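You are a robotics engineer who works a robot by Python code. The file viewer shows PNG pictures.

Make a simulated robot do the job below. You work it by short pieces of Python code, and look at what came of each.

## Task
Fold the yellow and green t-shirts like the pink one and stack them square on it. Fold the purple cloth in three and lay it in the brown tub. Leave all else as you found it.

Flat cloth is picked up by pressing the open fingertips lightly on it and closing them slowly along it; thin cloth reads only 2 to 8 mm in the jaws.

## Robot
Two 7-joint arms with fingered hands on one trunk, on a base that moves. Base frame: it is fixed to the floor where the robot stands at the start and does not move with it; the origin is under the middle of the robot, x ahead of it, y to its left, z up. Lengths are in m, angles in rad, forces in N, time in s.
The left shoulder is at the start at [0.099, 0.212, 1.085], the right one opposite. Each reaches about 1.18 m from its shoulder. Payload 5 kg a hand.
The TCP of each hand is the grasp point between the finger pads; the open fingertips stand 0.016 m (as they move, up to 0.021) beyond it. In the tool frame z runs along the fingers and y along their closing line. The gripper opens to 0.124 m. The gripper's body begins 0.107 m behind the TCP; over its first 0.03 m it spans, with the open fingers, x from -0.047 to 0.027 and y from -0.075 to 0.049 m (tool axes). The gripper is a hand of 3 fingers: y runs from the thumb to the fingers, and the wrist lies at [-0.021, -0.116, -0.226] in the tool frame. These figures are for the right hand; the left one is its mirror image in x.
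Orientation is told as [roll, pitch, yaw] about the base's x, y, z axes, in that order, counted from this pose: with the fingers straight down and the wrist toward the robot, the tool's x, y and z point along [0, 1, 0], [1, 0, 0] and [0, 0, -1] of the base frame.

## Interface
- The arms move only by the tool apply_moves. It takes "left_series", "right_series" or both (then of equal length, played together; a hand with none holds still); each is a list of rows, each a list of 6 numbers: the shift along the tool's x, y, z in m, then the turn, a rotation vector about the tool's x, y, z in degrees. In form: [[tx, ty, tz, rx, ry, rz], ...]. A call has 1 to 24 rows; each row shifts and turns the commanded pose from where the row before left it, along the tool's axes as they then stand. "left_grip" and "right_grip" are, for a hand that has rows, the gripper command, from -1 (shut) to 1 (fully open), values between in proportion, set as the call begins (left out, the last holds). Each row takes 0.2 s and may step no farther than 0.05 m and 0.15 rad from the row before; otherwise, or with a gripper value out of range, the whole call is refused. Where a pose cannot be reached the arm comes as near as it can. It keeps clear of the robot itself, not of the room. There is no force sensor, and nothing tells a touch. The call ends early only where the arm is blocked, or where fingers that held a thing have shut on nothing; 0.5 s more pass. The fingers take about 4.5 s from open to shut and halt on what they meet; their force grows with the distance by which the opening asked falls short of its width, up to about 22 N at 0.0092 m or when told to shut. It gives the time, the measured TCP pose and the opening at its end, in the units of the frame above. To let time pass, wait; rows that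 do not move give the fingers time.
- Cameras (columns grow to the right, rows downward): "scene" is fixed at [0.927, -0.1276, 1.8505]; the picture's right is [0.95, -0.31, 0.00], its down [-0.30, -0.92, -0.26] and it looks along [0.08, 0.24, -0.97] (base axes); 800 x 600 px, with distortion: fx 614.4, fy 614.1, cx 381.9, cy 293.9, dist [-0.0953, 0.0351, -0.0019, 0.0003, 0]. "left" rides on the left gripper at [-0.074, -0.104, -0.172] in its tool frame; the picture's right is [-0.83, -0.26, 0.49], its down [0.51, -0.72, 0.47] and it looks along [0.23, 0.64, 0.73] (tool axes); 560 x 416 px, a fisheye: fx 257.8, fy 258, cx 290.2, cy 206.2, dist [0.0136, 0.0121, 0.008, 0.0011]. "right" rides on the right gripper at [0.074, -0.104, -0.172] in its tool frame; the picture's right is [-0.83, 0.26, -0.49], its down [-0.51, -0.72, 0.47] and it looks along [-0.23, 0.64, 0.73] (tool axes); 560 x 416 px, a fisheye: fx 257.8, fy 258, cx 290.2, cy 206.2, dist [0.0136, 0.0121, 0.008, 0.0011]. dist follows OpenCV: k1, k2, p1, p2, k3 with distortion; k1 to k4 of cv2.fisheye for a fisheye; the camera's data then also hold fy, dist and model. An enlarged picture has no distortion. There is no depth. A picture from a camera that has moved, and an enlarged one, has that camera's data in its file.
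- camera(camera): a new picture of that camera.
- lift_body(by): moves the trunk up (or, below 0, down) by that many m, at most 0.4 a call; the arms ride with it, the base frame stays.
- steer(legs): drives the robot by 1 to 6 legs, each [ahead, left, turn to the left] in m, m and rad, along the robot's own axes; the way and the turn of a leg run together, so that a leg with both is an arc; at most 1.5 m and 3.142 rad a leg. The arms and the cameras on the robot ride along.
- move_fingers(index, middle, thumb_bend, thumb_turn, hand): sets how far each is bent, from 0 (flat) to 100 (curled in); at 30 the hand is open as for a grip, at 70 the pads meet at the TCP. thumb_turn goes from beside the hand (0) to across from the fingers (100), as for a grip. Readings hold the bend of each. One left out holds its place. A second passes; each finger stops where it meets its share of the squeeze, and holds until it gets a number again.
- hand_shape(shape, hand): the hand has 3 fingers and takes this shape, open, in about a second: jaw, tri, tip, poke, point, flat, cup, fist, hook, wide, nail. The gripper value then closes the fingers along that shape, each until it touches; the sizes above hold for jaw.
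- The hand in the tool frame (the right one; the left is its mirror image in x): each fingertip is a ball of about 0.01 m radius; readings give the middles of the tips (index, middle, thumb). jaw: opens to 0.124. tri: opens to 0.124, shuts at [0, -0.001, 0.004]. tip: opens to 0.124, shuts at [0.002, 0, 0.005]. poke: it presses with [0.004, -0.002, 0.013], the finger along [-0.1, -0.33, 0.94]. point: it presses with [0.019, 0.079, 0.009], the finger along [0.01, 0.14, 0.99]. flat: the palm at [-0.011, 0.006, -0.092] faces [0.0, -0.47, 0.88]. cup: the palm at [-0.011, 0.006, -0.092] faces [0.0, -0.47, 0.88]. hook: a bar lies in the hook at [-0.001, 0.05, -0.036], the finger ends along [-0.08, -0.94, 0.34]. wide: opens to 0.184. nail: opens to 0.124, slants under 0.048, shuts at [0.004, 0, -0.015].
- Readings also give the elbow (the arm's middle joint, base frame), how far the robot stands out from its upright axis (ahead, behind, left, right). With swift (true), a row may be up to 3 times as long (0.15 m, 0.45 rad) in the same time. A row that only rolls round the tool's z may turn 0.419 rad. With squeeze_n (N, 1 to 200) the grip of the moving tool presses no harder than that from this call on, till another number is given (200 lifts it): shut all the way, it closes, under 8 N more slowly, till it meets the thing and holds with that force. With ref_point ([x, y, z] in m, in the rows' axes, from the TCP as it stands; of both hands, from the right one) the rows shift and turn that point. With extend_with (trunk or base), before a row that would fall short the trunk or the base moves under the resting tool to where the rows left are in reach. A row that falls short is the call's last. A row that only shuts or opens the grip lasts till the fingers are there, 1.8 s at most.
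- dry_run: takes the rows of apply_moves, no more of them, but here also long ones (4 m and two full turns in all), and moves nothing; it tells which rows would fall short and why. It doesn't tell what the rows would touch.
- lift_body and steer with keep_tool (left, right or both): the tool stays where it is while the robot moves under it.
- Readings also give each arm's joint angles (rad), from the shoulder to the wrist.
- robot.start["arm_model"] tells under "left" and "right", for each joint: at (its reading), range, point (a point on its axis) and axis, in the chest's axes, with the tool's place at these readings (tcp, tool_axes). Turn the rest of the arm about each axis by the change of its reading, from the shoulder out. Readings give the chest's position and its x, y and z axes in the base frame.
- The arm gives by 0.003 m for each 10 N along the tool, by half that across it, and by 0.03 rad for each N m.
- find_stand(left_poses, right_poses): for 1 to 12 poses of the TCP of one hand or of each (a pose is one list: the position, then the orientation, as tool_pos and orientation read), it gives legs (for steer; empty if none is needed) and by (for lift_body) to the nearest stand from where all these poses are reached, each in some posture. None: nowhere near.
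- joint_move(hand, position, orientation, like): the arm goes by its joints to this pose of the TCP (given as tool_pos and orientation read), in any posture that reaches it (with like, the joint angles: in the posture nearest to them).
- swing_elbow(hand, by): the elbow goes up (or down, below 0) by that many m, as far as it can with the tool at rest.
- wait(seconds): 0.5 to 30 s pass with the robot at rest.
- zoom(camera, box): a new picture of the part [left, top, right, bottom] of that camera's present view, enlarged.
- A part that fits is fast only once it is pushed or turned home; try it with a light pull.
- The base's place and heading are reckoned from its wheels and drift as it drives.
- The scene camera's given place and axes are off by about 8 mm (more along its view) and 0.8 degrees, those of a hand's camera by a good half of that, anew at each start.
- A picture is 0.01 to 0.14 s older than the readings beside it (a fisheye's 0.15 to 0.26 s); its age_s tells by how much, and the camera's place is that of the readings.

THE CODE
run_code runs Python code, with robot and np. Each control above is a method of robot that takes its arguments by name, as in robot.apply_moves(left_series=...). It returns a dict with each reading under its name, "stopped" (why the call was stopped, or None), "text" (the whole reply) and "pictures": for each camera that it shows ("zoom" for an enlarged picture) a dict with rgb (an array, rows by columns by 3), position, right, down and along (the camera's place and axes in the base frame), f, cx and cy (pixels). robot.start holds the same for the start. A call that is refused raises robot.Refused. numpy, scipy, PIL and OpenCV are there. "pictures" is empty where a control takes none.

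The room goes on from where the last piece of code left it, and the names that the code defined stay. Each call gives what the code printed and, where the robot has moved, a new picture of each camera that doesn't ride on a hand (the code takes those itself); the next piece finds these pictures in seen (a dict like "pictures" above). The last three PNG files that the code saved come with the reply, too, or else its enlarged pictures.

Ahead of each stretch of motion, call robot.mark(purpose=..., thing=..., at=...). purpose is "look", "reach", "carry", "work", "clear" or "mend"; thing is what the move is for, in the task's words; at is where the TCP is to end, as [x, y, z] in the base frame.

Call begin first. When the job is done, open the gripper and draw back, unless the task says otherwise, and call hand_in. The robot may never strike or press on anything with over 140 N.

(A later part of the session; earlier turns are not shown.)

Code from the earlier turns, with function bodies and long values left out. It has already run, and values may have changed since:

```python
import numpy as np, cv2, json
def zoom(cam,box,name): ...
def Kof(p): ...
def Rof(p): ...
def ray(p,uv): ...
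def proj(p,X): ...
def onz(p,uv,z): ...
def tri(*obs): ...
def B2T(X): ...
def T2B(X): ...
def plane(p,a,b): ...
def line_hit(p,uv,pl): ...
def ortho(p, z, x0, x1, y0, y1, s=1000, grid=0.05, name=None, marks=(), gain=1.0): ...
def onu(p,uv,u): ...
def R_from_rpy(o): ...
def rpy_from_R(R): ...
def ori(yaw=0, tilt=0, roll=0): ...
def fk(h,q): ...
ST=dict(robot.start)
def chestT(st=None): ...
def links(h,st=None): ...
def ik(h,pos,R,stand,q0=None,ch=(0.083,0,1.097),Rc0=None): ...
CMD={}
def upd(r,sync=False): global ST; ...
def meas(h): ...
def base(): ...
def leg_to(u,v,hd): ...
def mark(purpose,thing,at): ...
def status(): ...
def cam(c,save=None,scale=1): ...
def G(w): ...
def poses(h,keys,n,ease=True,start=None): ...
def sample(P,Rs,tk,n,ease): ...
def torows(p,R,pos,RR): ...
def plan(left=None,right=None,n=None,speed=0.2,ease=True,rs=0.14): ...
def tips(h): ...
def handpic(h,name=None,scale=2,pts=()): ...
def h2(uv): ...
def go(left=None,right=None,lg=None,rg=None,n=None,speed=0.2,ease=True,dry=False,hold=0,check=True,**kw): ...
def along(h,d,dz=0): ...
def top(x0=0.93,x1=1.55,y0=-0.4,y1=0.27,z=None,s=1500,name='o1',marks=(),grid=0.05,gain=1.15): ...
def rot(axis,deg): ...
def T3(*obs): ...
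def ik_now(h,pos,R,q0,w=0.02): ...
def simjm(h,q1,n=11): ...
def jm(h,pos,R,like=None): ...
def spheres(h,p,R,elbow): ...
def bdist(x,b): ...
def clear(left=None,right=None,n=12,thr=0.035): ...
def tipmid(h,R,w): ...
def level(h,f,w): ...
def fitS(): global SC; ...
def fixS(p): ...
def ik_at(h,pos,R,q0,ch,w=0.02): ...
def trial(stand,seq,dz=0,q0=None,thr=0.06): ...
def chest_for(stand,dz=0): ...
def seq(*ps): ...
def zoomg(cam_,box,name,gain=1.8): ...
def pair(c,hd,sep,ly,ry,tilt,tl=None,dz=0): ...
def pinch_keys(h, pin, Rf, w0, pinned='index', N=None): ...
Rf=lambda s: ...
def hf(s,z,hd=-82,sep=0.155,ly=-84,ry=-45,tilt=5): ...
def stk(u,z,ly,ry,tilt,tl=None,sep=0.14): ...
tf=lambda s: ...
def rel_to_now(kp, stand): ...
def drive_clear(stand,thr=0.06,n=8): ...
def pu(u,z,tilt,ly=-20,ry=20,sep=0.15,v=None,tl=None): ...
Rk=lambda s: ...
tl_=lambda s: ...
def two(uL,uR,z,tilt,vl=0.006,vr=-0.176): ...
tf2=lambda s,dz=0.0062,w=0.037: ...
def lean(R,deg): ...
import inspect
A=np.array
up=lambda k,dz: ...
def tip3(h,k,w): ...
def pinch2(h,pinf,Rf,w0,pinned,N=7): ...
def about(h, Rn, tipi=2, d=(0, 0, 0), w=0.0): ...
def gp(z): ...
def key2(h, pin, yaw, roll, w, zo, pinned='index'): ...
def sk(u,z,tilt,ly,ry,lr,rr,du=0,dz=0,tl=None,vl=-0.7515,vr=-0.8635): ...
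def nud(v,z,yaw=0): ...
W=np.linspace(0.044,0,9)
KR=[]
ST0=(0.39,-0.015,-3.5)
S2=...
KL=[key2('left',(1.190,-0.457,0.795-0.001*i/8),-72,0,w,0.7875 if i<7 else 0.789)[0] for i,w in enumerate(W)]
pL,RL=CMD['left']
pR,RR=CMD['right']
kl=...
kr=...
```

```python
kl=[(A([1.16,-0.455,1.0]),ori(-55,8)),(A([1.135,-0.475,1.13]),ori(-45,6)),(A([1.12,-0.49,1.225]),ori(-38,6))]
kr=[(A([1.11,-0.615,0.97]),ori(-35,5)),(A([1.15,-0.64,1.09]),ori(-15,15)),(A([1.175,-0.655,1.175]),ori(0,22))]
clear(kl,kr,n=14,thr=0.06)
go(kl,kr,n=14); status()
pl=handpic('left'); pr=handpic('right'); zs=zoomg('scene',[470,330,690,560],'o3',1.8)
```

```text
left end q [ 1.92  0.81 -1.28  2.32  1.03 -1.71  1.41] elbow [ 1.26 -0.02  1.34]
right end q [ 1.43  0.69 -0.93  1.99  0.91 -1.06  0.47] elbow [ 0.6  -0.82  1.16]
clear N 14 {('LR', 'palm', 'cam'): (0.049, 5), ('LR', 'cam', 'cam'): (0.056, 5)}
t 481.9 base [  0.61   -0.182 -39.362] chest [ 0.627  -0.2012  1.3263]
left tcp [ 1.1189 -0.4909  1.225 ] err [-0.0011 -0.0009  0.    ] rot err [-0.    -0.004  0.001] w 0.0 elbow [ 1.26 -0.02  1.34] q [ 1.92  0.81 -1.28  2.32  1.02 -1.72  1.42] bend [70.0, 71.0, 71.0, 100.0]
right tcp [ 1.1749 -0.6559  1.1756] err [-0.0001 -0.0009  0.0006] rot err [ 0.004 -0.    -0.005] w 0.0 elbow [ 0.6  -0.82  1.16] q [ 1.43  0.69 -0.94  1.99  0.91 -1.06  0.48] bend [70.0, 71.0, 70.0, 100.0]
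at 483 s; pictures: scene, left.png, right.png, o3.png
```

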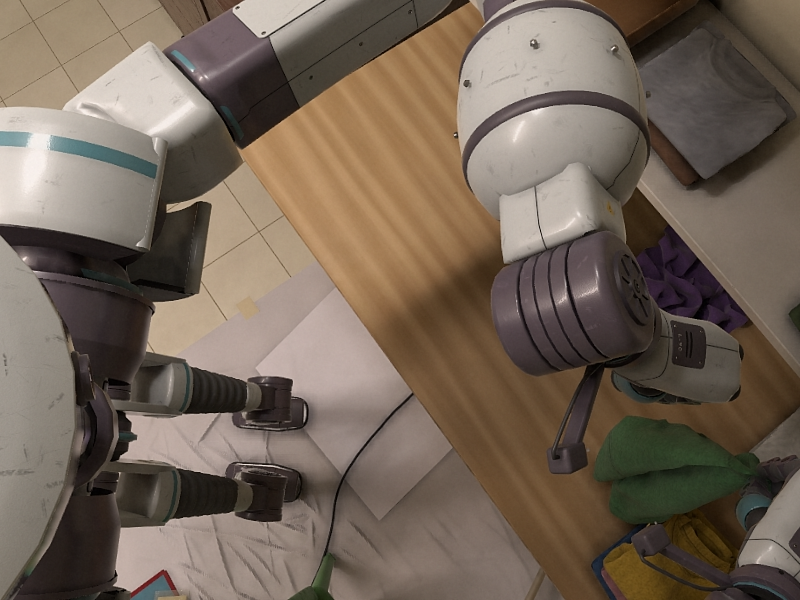

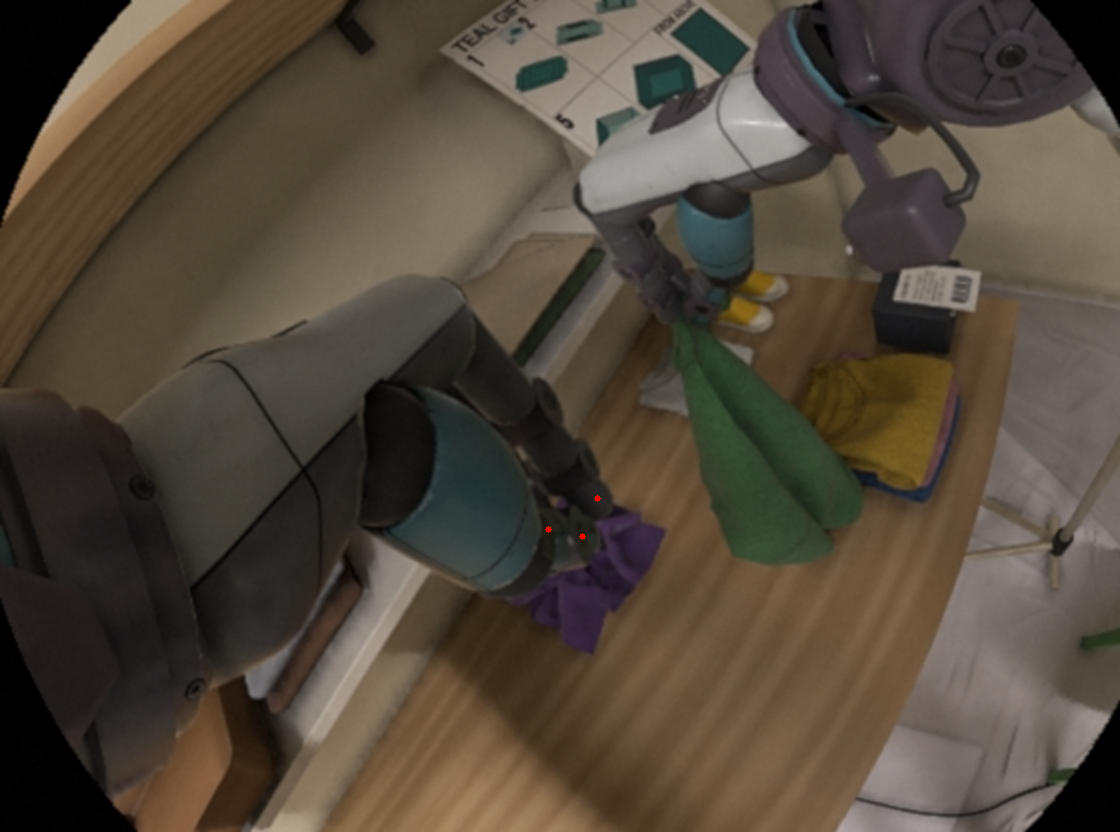

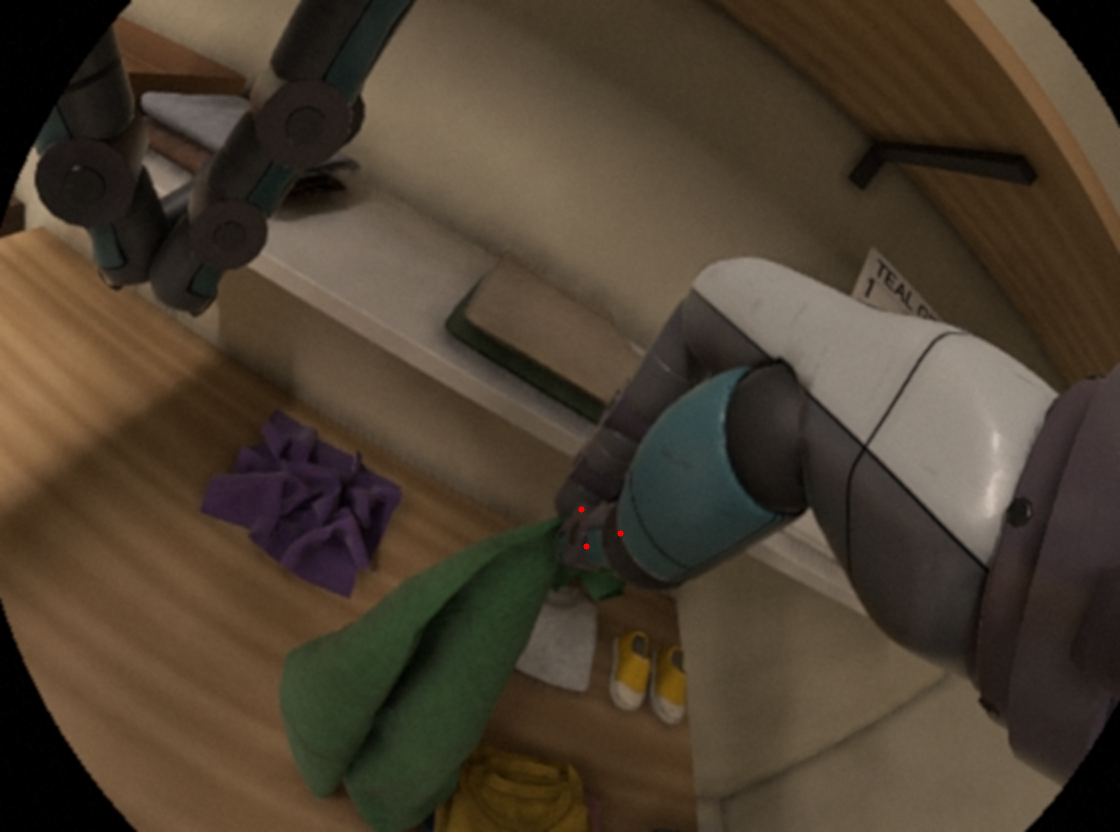

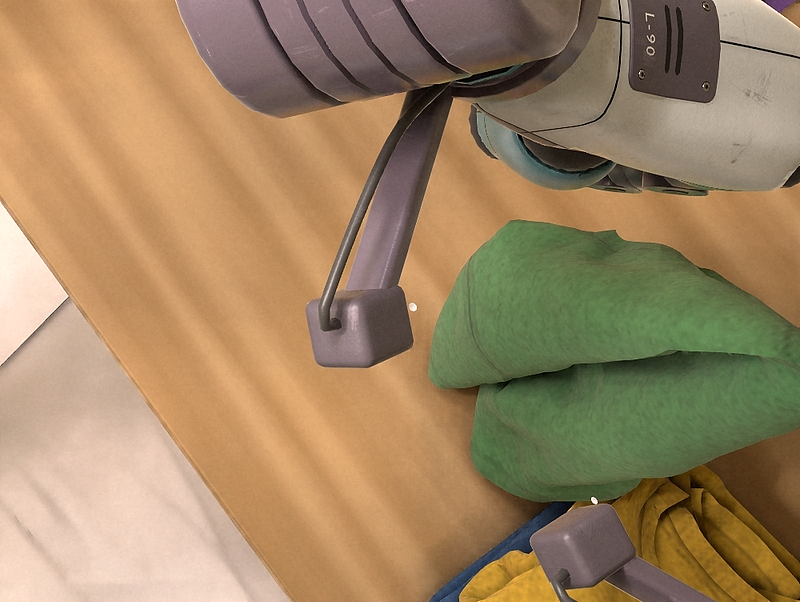

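```python
kr=[(A([1.172,-0.645,1.228]),ori(30,22))]
clear(None,kr,n=5,thr=0.06)
go(None,kr,n=6); status()
ST0=(0.39,-0.015,-3.5)
res=drive_clear(ST0,0.05)
if not res or min(v[0] for v in res.values())>0.02:
    upd(robot.steer(legs=[leg_to(*ST0)]),True); status()
    pl=handpic('left'); pr=handpic('right')
```

```text
left end q [ 1.92  0.81 -1.28  2.32  1.03 -1.72  1.42] elbow [ 1.25 -0.03  1.34]
right end q [ 1.49  0.64 -0.84  1.76  1.58 -1.09 -0.27] elbow [ 0.63 -0.82  1.19]
clear N 5 {}
t 487.6 base [  0.61   -0.182 -39.362] chest [ 0.6273 -0.2008  1.3264]
left tcp [ 1.1197 -0.4903  1.2252] err [-0.0003 -0.0003  0.0002] rot err [-0.    -0.004  0.001] w 0.0 elbow [ 1.26 -0.02  1.34] q [ 1.92  0.81 -1.28  2.32  1.02 -1.72  1.42] bend [70.0, 71.0, 71.0, 100.0]
right tcp [ 1.1716 -0.6457  1.2285] err [-0.0004 -0.0007  0.0005] rot err [ 0.003  0.002 -0.003] w 0.0 elbow [ 0.63 -0.82  1.19] q [ 1.51  0.66 -0.87  1.76  1.6  -1.07 -0.27] bend [70.0, 71.0, 70.0, 100.0]
drive [-0.27   0.076  0.626] {}
t 490.5 base [ 0.384 -0.017 -2.865] chest [ 0.4103 -0.0174  1.3263]
left tcp [0.9782 0.0437 1.2246] err [0. 0. 0.] rot err [0. 0. 0.] w 0.0 elbow [0.81 0.5  1.34] q [ 1.92  0.81 -1.28  2.32  1.02 -1.72  1.42] bend [70.0, 71.0, 71.0, 100.0]
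right tcp [ 1.113  -0.0498  1.2281] err [0. 0. 0.] rot err [0. 0. 0.] w 0.0 elbow [ 0.78 -0.52  1.19] q [ 1.51  0.66 -0.87  1.76  1.59 -1.06 -0.27] bend [69.0, 71.0, 70.0, 100.0]
at 491 s; pictures: scene, left.png, right.png
```

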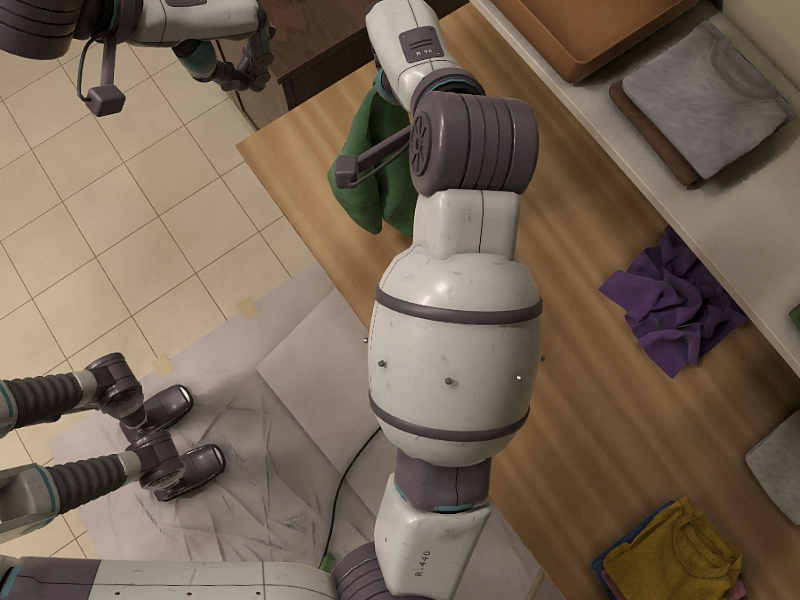

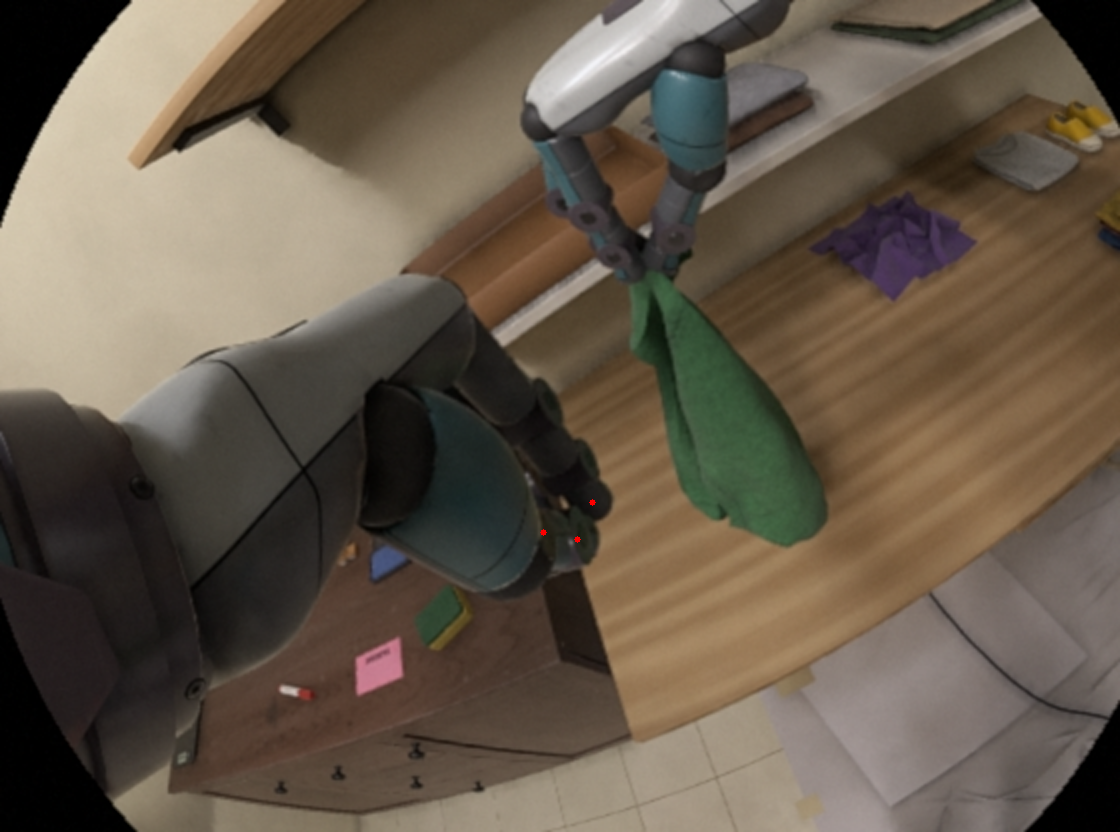

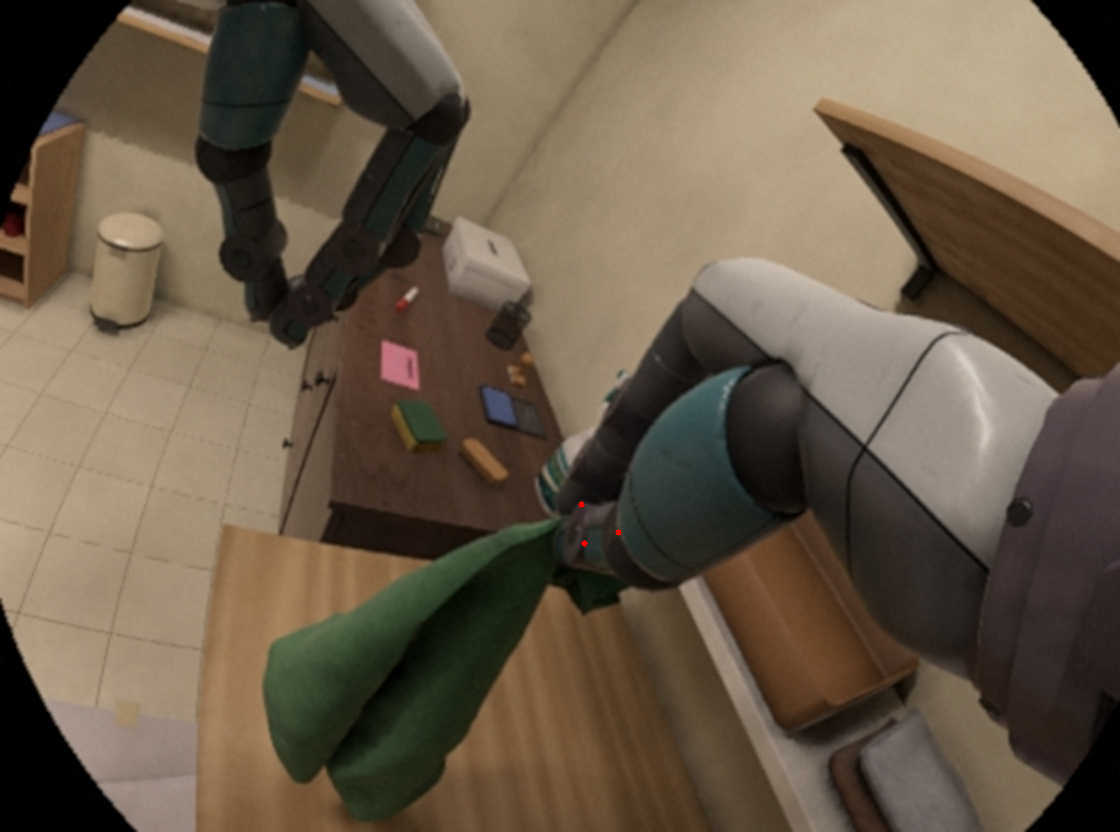

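```python
kl=[(A([1.03,0.10,1.13]),ori(-30,20)),(A([1.13,0.13,0.99]),ori(-68,38))]
clear(kl,None,n=12,thr=0.06)
mark('reach','green t-shirt: hem corner',tuple(kl[-1][0]))
go(kl,None,n=11,lg=G(0.05)); status()
pl=handpic('left'); print(B2T(pl['position']))
```

```text
left end q [ 1.08  0.97 -0.9   1.64  2.31 -0.66 -1.25] elbow [0.67 0.56 1.12]
right end q [ 1.51  0.65 -0.87  1.76  1.59 -1.06 -0.27] elbow [ 0.78 -0.52  1.19]
clear N 12 {}
t 494.8 base [ 0.384 -0.017 -2.865] chest [ 0.4091 -0.0172  1.3273]
left tcp [1.1292 0.1306 0.9905] err [-0.0008  0.0006  0.0005] rot err [-0.002 -0.001  0.003] w 0.0484 elbow [0.68 0.57 1.15] q [ 1.16  1.   -1.04  1.64  2.43 -0.61 -1.34] bend [54.0, 54.0, 55.0, 100.0]
right tcp [ 1.1121 -0.0498  1.229 ] err [-0.0008  0.      0.0009] rot err [-0.001 -0.002 -0.001] w 0.0 elbow [ 0.78 -0.52  1.19] q [ 1.51  0.66 -0.87  1.76  1.59 -1.06 -0.27] bend [69.0, 71.0, 70.0, 100.0]
[0.9912 0.2767 1.0617]
at 495 s; pictures: scene, left.png
```

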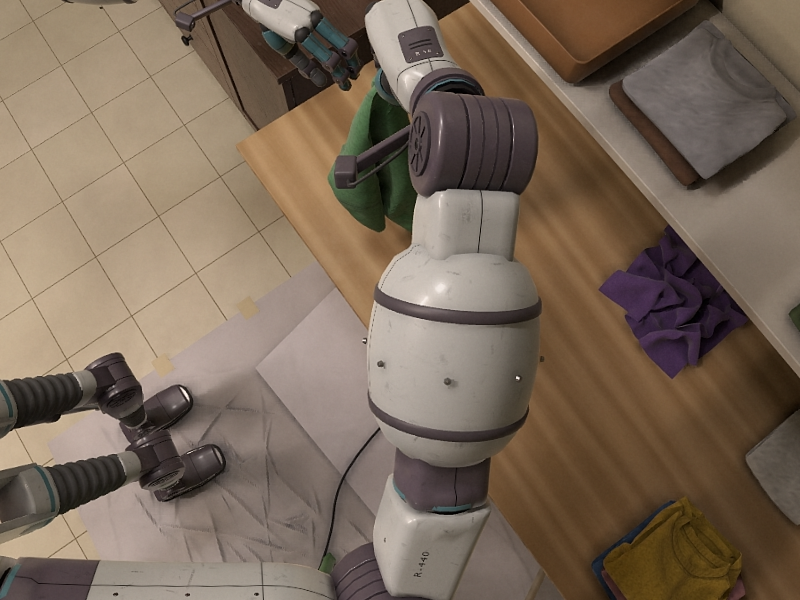

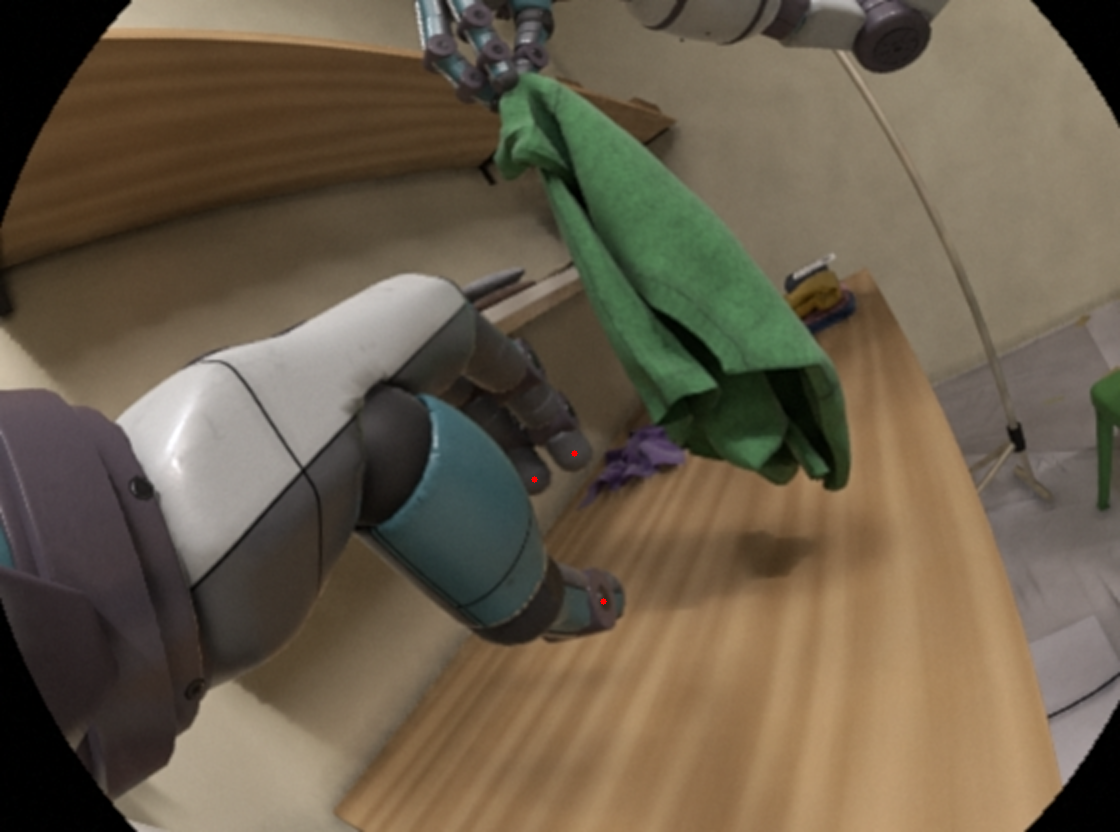

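```python
za=zoomg('left',[300,125,440,265],'o1',1.6); zb=zoomg('left',[235,25,365,155],'o2',1.4)
```

```text
at 498 s; pictures: o1.png, o2.png
```

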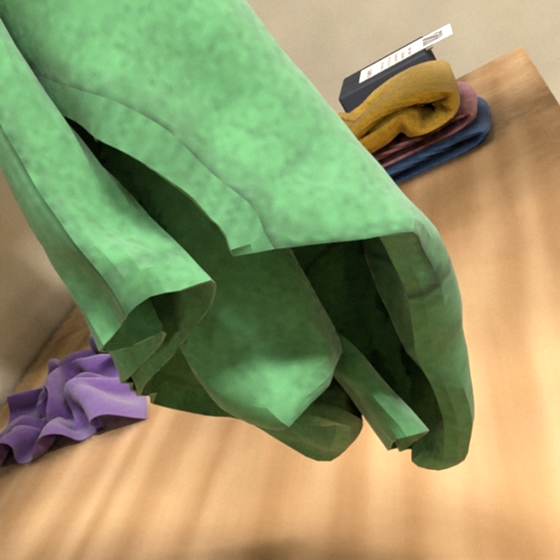

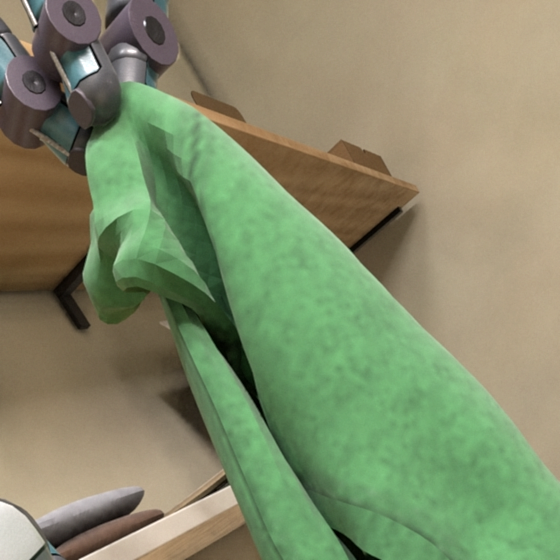

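```python
za=zoomg('left',[310,165,375,230],'o1',1.7); zb=zoomg('left',[280,110,360,190],'o2',1.6); zs=zoomg('scene',[310,60,430,240],'o3',2.0)
```

```text
at 501 s; pictures: o1.png, o2.png, o3.png
```

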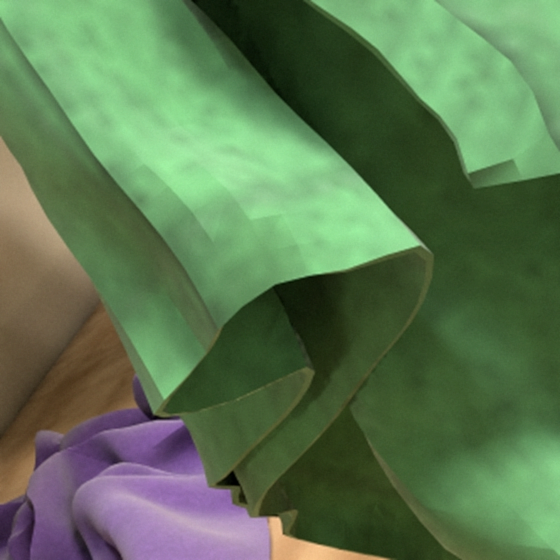

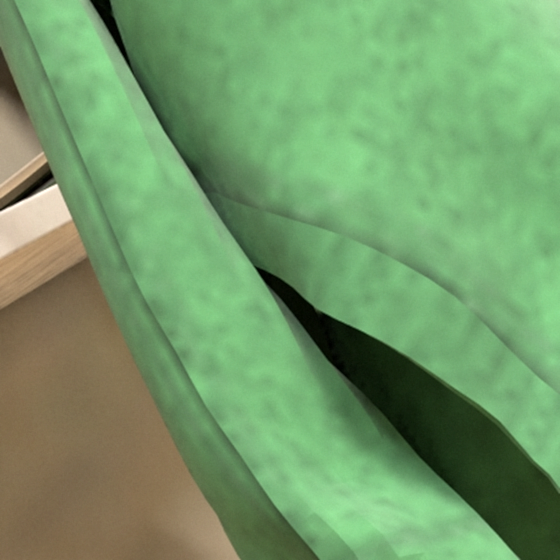

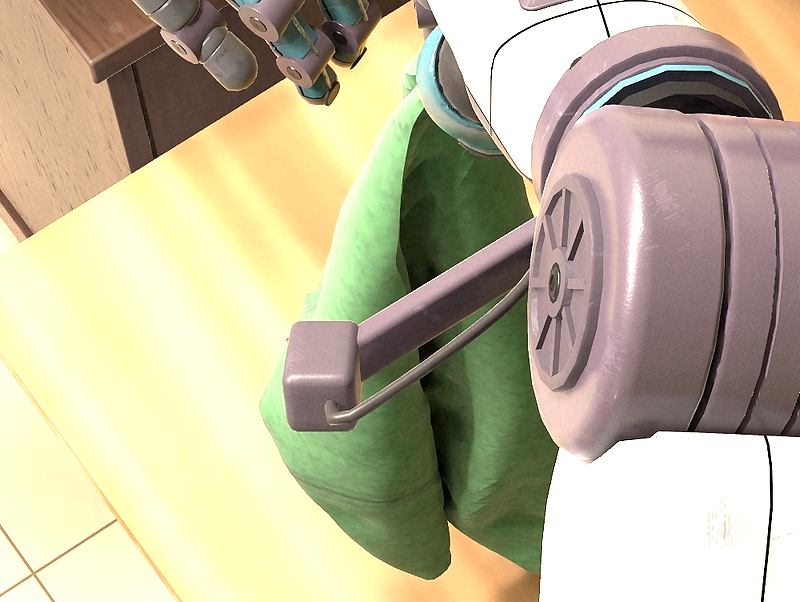

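```python
ZL=zoomg('left',[340,130,460,250],'o1',1.5); ZR=zoomg('right',[110,290,240,416],'o2',1.8); ZS=zoomg('scene',[310,140,430,245],'o3',1.6)
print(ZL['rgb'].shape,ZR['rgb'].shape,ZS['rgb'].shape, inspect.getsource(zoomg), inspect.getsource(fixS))
```

```text
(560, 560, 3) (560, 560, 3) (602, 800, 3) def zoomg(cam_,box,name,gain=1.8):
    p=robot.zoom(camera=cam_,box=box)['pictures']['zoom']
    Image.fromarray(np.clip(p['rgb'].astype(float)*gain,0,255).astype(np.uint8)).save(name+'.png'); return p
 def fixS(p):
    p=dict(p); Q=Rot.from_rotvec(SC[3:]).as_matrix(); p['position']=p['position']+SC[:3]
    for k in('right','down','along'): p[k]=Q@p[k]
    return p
at 504 s; pictures: o1.png, o2.png, o3.png
```

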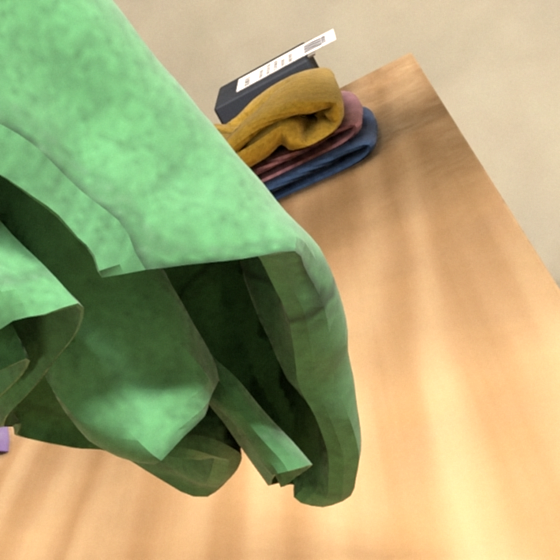

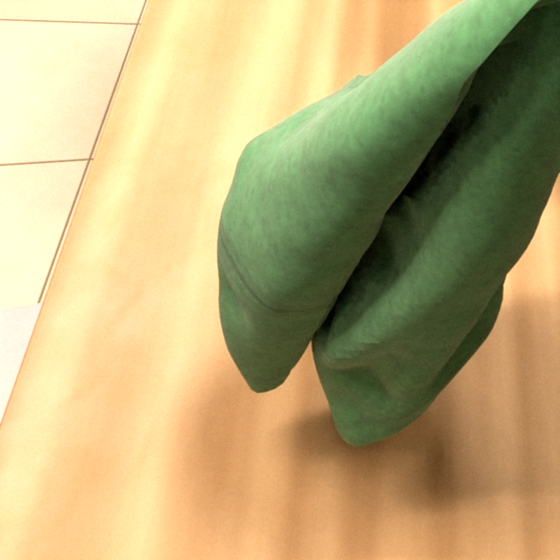

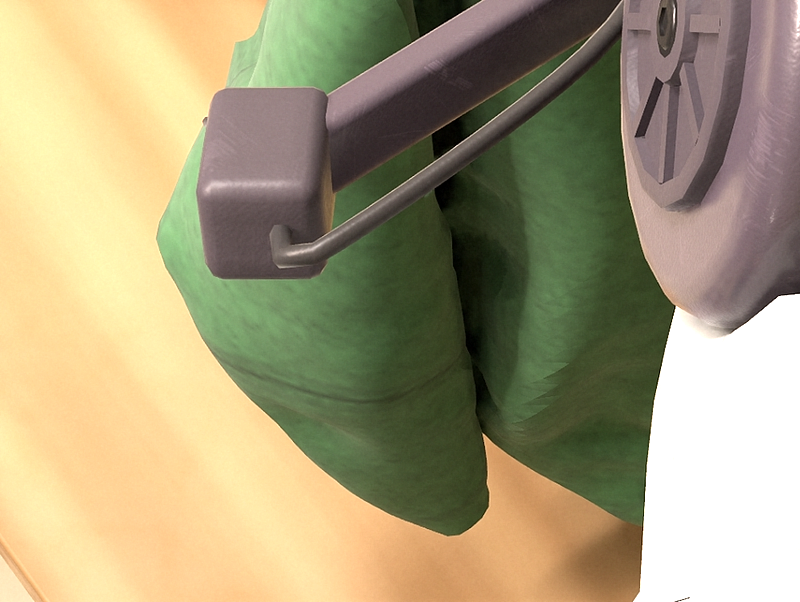

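```python
ZSf=fixS(ZS)
for nm,a,b,c in [('sleeve tip',(330,503),(263,390),(460,532)),('shoulder bend',(297,250),(247,147),(158,238)),('collar tip',(101,273),(360,76),(235,43)),('armhole at edge',(295,310),(219,238),(205,350))]:
    print(nm,T3((ZL,a),(ZR,b),(ZSf,c)), T3((ZL,a),(ZR,b))[0].round(3))
print('other lobe',T3((ZL,(205,495)),(ZR,(358,444))))
```

```text
sleeve tip (array([ 1.0798, -0.084 ,  0.8298]), [0.0005, 0.0029, 0.0034]) [ 1.081 -0.084  0.83 ]
shoulder bend (array([ 1.0324, -0.0088,  0.9607]), [0.0027, 0.0023, 0.0044]) [ 1.034 -0.007  0.962]
collar tip (array([1.0763, 0.016 , 0.9858]), [0.0029, 0.0027, 0.0053]) [1.078 0.018 0.987]
armhole at edge (array([ 1.0359, -0.0346,  0.9319]), [0.0121, 0.0036, 0.0092]) [ 1.041 -0.036  0.932]
other lobe (array([ 1.1355, -0.1177,  0.8294]), [0.0004, 0.0004])
at 504 s; pictures: none, as the robot has not moved
```

```python
ZL0=ZL
kl=[(A([1.08,0.09,0.94]),ori(-25,18,-35)),(A([1.04,0.02,0.91]),ori(18,0,-64))]
clear(kl,None,n=14,thr=0.06)
mark('reach','green t-shirt: free sleeve',(1.05,-0.055,0.895))
if go(kl,None,n=14,dry=True):
    go(kl,None,n=14,lg=G(0.045)); status(); pl=handpic('left'); print(tips('left'))
```

```text
left end q [ 1.43  0.98 -1.81  2.05  2.65  0.66 -0.08] elbow [0.72 0.56 1.18]
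right end q [ 1.51  0.66 -0.87  1.76  1.59 -1.06 -0.27] elbow [ 0.78 -0.52  1.19]
clear N 15 {}
N 15 ['every row is in reach']
t 507.5 base [ 0.384 -0.017 -2.865] chest [ 0.4103 -0.0174  1.3257]
left tcp [1.0401 0.0199 0.9093] err [ 0.0001 -0.0001 -0.0007] rot err [ 0.004 -0.001 -0.001] w 0.044 elbow [0.74 0.55 1.21] q [ 1.56  0.96 -1.97  2.06  2.62  0.7   0.02] bend [55.0, 55.0, 56.0, 100.0]
right tcp [ 1.1127 -0.0498  1.2286] err [-0.0003 -0.      0.0005] rot err [-0.001 -0.002 -0.001] w 0.0 elbow [ 0.78 -0.52  1.19] q [ 1.51  0.66 -0.87  1.76  1.59 -1.06 -0.27] bend [69.0, 71.0, 70.0, 100.0]
[[1.0731 0.0218 0.9148]
 [1.0696 0.0319 0.8924]
 [1.0099 0.0063 0.9074]]
at 508 s; pictures: scene, left.png
```

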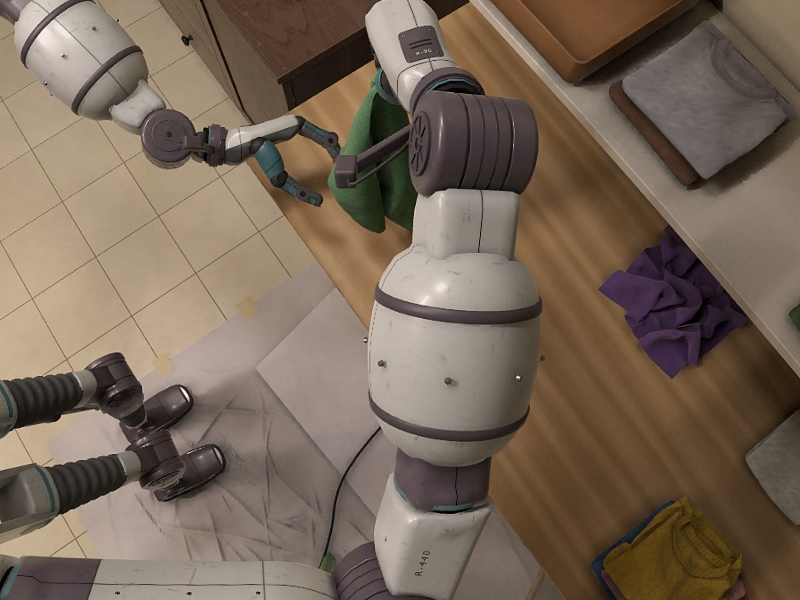

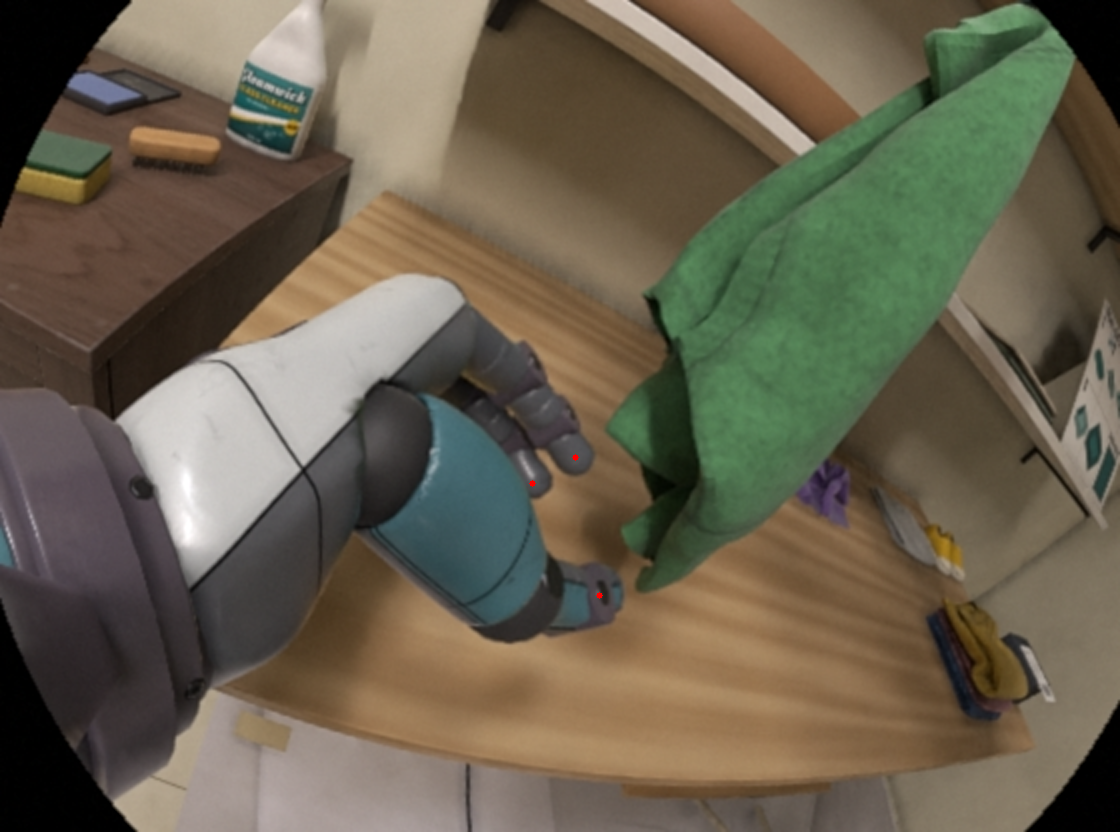

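```python
ZL1=zoomg('left',[280,175,410,305],'o1',1.5)
# epipolar matching along the sleeve's edge
edge0=[(297,250),(285,275),(293,320),(298,385),(322,430),(340,470)]
for e in edge0:
    o,d=ray(ZL0,e) if isinstance(ray(ZL0,e),tuple) else (ZL0['position'],np.ravel(ray(ZL0,e)))
    P=np.array([o+d*t for t in np.arange(0.26,0.5,0.02)]); print(e,[ (tuple(B2T(p).round(3)),tuple(q.round(0))) for p,q in zip(P[::3],proj(ZL1,P)[::3])])
```

```text
(297, 250) [((np.float64(1.029), np.float64(0.034), np.float64(0.976)), (np.float64(162.0), np.float64(141.0))), ((np.float64(1.037), np.float64(-0.022), np.float64(0.957)), (np.float64(328.0), np.float64(294.0))), ((np.float64(1.046), np.float64(-0.078), np.float64(0.937)), (np.float64(443.0), np.float64(399.0))), ((np.float64(1.054), np.float64(-0.134), np.float64(0.917)), (np.float64(527.0), np.float64(477.0)))]
(285, 275) [((np.float64(1.033), np.float64(0.036), np.float64(0.972)), (np.float64(135.0), np.float64(134.0))), ((np.float64(1.043), np.float64(-0.02), np.float64(0.952)), (np.float64(295.0), np.float64(282.0))), ((np.float64(1.053), np.float64(-0.075), np.float64(0.931)), (np.float64(406.0), np.float64(384.0))), ((np.float64(1.062), np.float64(-0.131), np.float64(0.91)), (np.float64(488.0), np.float64(459.0)))]
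(293, 320) [((np.float64(1.036), np.float64(0.04), np.float64(0.962)), (np.float64(79.0), np.float64(152.0))), ((np.float64(1.046), np.float64(-0.014), np.float64(0.939)), (np.float64(234.0), np.float64(295.0))), ((np.float64(1.056), np.float64(-0.069), np.float64(0.916)), (np.float64(341.0), np.float64(395.0))), ((np.float64(1.066), np.float64(-0.123), np.float64(0.893)), (np.float64(420.0), np.float64(467.0)))]
(298, 385) [((np.float64(1.041), np.float64(0.048), np.float64(0.949)), (np.float64(5.0), np.float64(168.0))), ((np.float64(1.052), np.float64(-0.005), np.float64(0.923)), (np.float64(152.0), np.float64(304.0))), ((np.float64(1.063), np.float64(-0.058), np.float64(0.897)), (np.float64(253.0), np.float64(399.0))), ((np.float64(1.075), np.float64(-0.111), np.float64(0.871)), (np.float64(328.0), np.float64(468.0)))]
(322, 430) [((np.float64(1.04), np.float64(0.053), np.float64(0.938)), (np.float64(-49.0), np.float64(197.0))), ((np.float64(1.051), np.float64(0.001), np.float64(0.91)), (np.float64(94.0), np.float64(331.0))), ((np.float64(1.062), np.float64(-0.05), np.float64(0.881)), (np.float64(194.0), np.float64(424.0))), ((np.float64(1.073), np.float64(-0.102), np.float64(0.853)), (np.float64(267.0), np.float64(492.0)))]
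(340, 470) [((np.float64(1.04), np.float64(0.058), np.float64(0.929)), (np.float64(-96.0), np.float64(217.0))), ((np.float64(1.051), np.float64(0.008), np.float64(0.899)), (np.float64(46.0), np.float64(349.0))), ((np.float64(1.062), np.float64(-0.043), np.float64(0.868)), (np.float64(144.0), np.float64(440.0))), ((np.float64(1.073), np.float64(-0.093), np.float64(0.838)), (np.float64(215.0), np.float64(507.0)))]
at 510 s; pictures: o1.png
```

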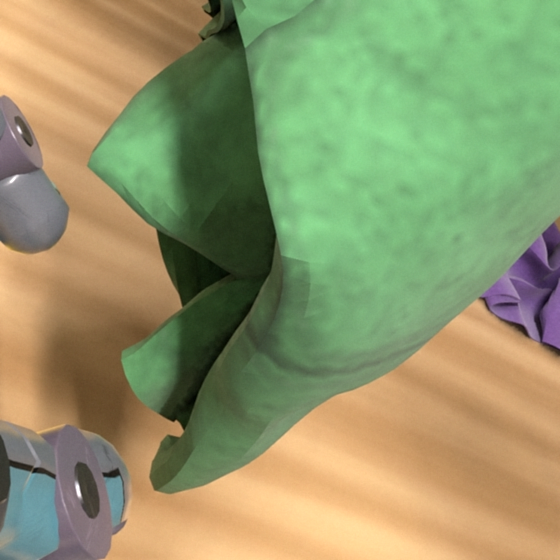

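```python
print('HL',T3((ZL0,(275,483)),(ZL1,(123,355))),'pleat',T3((ZL0,(163,458)),(ZL1,(90,163))))
RL=CMD['left'][1]
go([(A([1.050,-0.02,0.908]),RL),(A([1.054,-0.056,0.903]),RL)],None,n=6,lg=G(0.034))
go([(A([1.054,-0.058,0.903]),RL)],None,n=1,lg=-1,hold=8); status(); pl=handpic('left')
```

```text
HL (array([ 1.08  , -0.0316,  0.8769]), [0.0, 0.0]) pleat (array([1.0953, 0.0073, 0.9199]), [0.0001, 0.0001])
t 516.8 base [ 0.384 -0.017 -2.865] chest [ 0.4103 -0.0171  1.3261]
left tcp [ 1.0535 -0.0577  0.9027] err [-0.0005  0.0003 -0.0003] rot err [ 0.004 -0.002 -0.002] w 0.0 elbow [0.79 0.49 1.19] q [ 1.56  0.79 -1.96  2.    2.7   0.8  -0.02] bend [68.0, 72.0, 70.0, 100.0]
right tcp [ 1.1127 -0.0496  1.2284] err [-0.0003  0.0002  0.0003] rot err [-0.001 -0.002 -0.001] w 0.0 elbow [ 0.78 -0.52  1.19] q [ 1.51  0.66 -0.87  1.76  1.59 -1.06 -0.27] bend [69.0, 71.0, 70.0, 100.0]
at 517 s; pictures: scene, left.png
```

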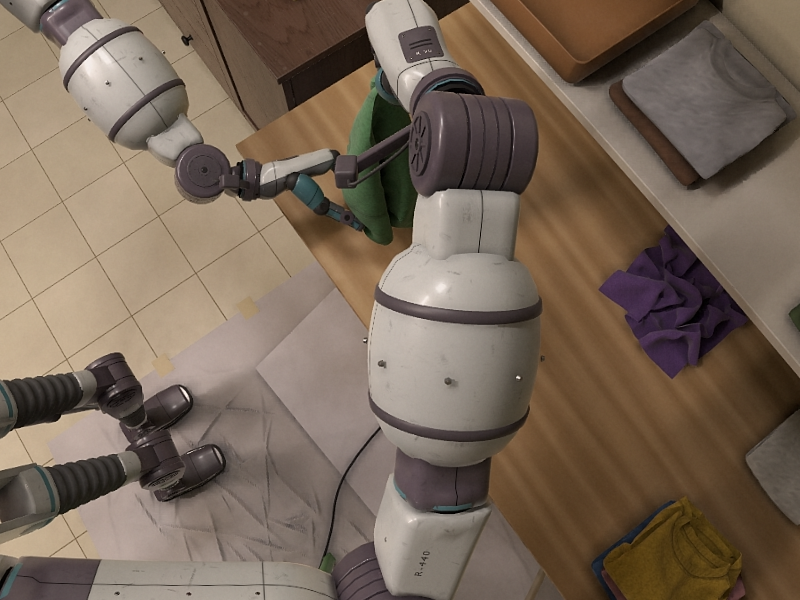

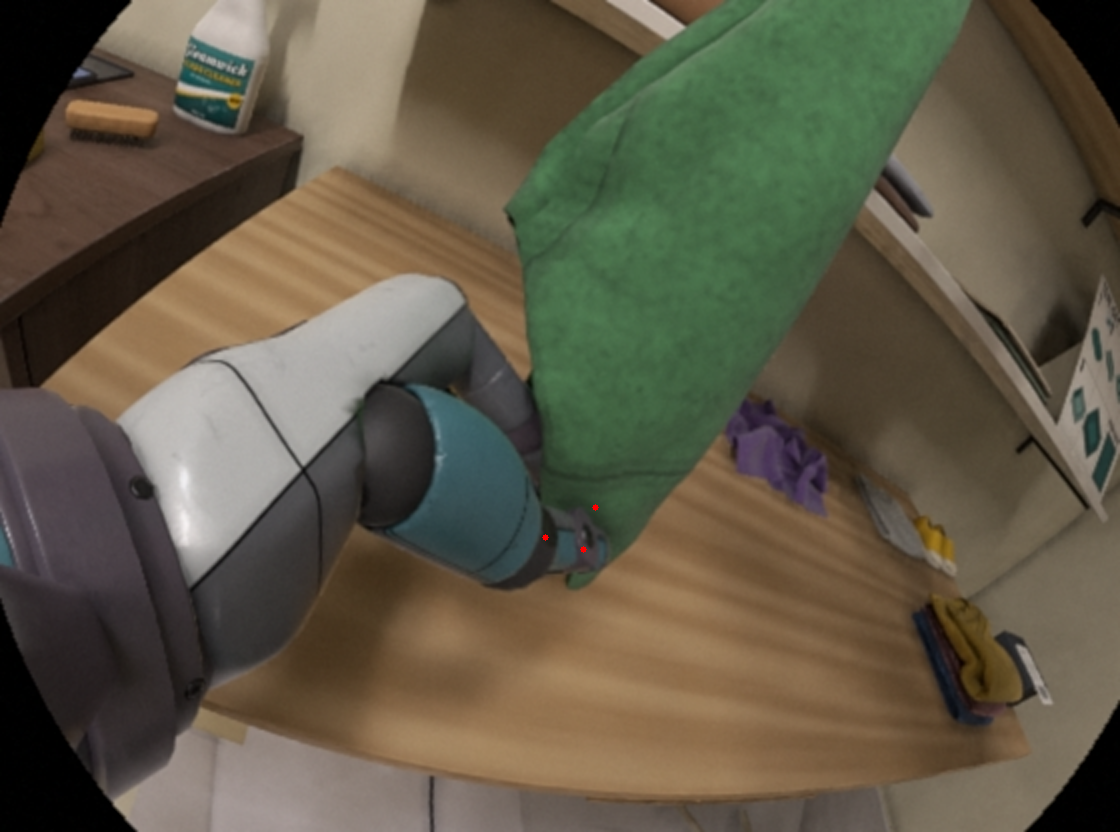

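```python
kl=[(A([1.02,-0.065,0.97]),ori(18,0,-52)),(A([0.995,-0.075,1.04]),ori(16,3,-40)),(A([0.985,-0.085,1.10]),ori(14,6,-28))]
kr=[(A([1.17,-0.085,1.205]),ori(66,20)),(A([1.225,-0.125,1.16]),ori(66,16)),(A([1.262,-0.155,1.10]),ori(66,12))]
print([round(float(np.linalg.norm(a[0]-b[0])),3) for a,b in zip(kl,kr)])
clear(kl,kr,n=10,thr=0.05)
mark('work','green t-shirt: spread out',tuple(kr[-1][0]))
if go(kl,kr,n=11,dry=True):
    go(kl,kr,n=11); status(); pl=handpic('left'); pr=handpic('right')
```

```text
[0.28, 0.264, 0.286]
left end q [ 2.39  0.59 -2.55  2.34  2.84  0.93  0.01] elbow [0.83 0.42 1.49]
right end q [ 1.54  0.53 -0.92  1.19  1.65 -1.19 -0.74] elbow [ 0.82 -0.47  1.19]
clear N 10 {('left', 'ik', ''): (-0.994, 9), ('right', 'knuckle', 'tub'): (0.049, 9)}
N 11 ['left hand would fall short: row 3, 4, 5, 6, 7, 8, 9, 10, 11 (row 3: joint 3, 5 at its end (1 is at the shoulder); short by 0.005 m and 0.017 rad; another posture of the arm reaches the last pose; with extend_with the robot looks for a place from which the rows are in reach)']
at 517 s; pictures: scene
```

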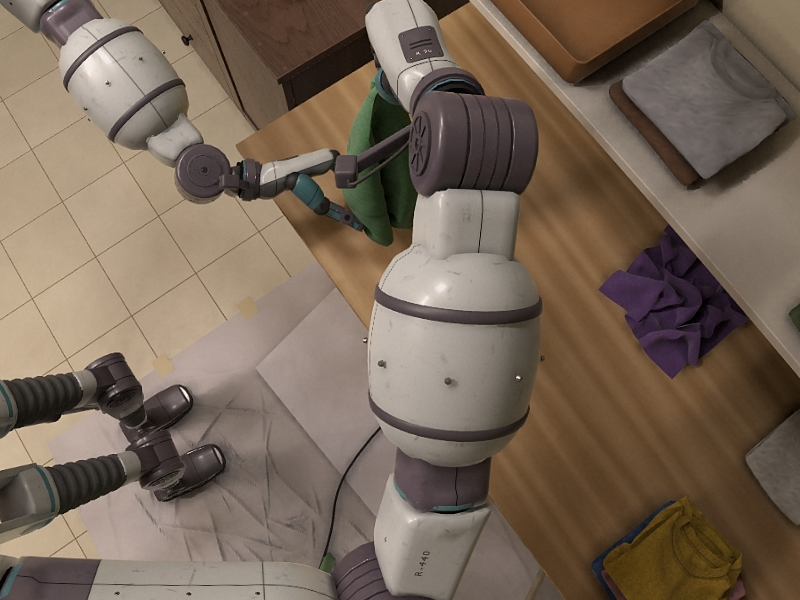

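```python
def chain(h,keys,n=10,q=None):
    rows,out,N=plan(keys if h=='left' else None,keys if h=='right' else None,n,speed=1,rs=1)
    q=np.array(ST[h+'_joint angles']) if q is None else q; E=0; Q=[]
    for p,R in zip(*out[h]):
        q,e,P=ik_now(h,p,R,q); E=max(E,e); Q.append(q.copy())
    return E,np.array(Q),P[3]
for y,t,r in [(-20,20,-30),(-20,30,-50),(-10,35,-40),(-30,10,-30),(-40,15,-15),(-40,30,-30),(0,40,-50),(-60,20,0),(-20,45,-20),(10,30,-70),(-30,0,-50)]:
    E,Q,el=chain('left',[(A([0.985,-0.085,1.10]),ori(y,t,r))])
    ok='every row is in reach' in robot.dry_run(left_series=plan([(A([0.985,-0.085,1.10]),ori(y,t,r))],None,12)[0]['left'])
    print((y,t,r),round(E,3),Q[-1].round(2),'q5 max',Q[:,4].max().round(2),el.round(2),ok)
```

```text
(-20, 20, -30) 0.066 [ 2.51  0.57 -2.55  2.28  2.84  0.62 -0.27] q5 max 2.84 [0.81 0.42 1.53] True
(-20, 30, -50) 0.0 [ 1.89  0.94 -1.98  2.19  2.42  0.37 -0.28] q5 max 2.68 [0.77 0.54 1.3 ] True
(-10, 35, -40) 0.0 [ 2.    0.84 -2.11  2.33  2.73  0.85 -0.64] q5 max 2.73 [0.8  0.51 1.34] True
(-30, 10, -30) 0.001 [ 2.57  0.54 -2.55  2.16  2.84  0.24 -0.22] q5 max 2.84 [0.8  0.41 1.56] True
(-40, 15, -15) 0.12 [ 2.58  0.52 -2.55  2.18  2.84  0.28 -0.48] q5 max 2.84 [0.8  0.4  1.57] False
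(-40, 30, -30) 0.0 [ 2.15  0.86 -2.15  2.16  2.52  0.21 -0.49] q5 max 2.68 [0.79 0.52 1.38] True
(0, 40, -50) 0.0 [ 1.83  0.85 -2.03  2.33  2.52  0.98 -0.54] q5 max 2.69 [0.79 0.52 1.28] True
(-60, 20, 0) 0.0 [ 2.58  0.53 -2.52  2.19  2.83  0.28 -0.83] q5 max 2.84 [0.8  0.4  1.57] True
(-20, 45, -20) 0.0 [ 2.04  0.76 -2.17  2.37  2.73  1.07 -0.9 ] q5 max 2.73 [0.82 0.48 1.35] True
(10, 30, -70) 0.0 [ 1.67  0.88 -1.92  2.28  2.36  0.92 -0.2 ] q5 max 2.68 [0.77 0.53 1.23] True
(-30, 0, -50) 0.0 [ 2.29  0.75 -2.27  2.03  2.84 -0.11 -0.14] q5 max 2.84 [0.8  0.48 1.44] True
at 518 s; pictures: scene
```

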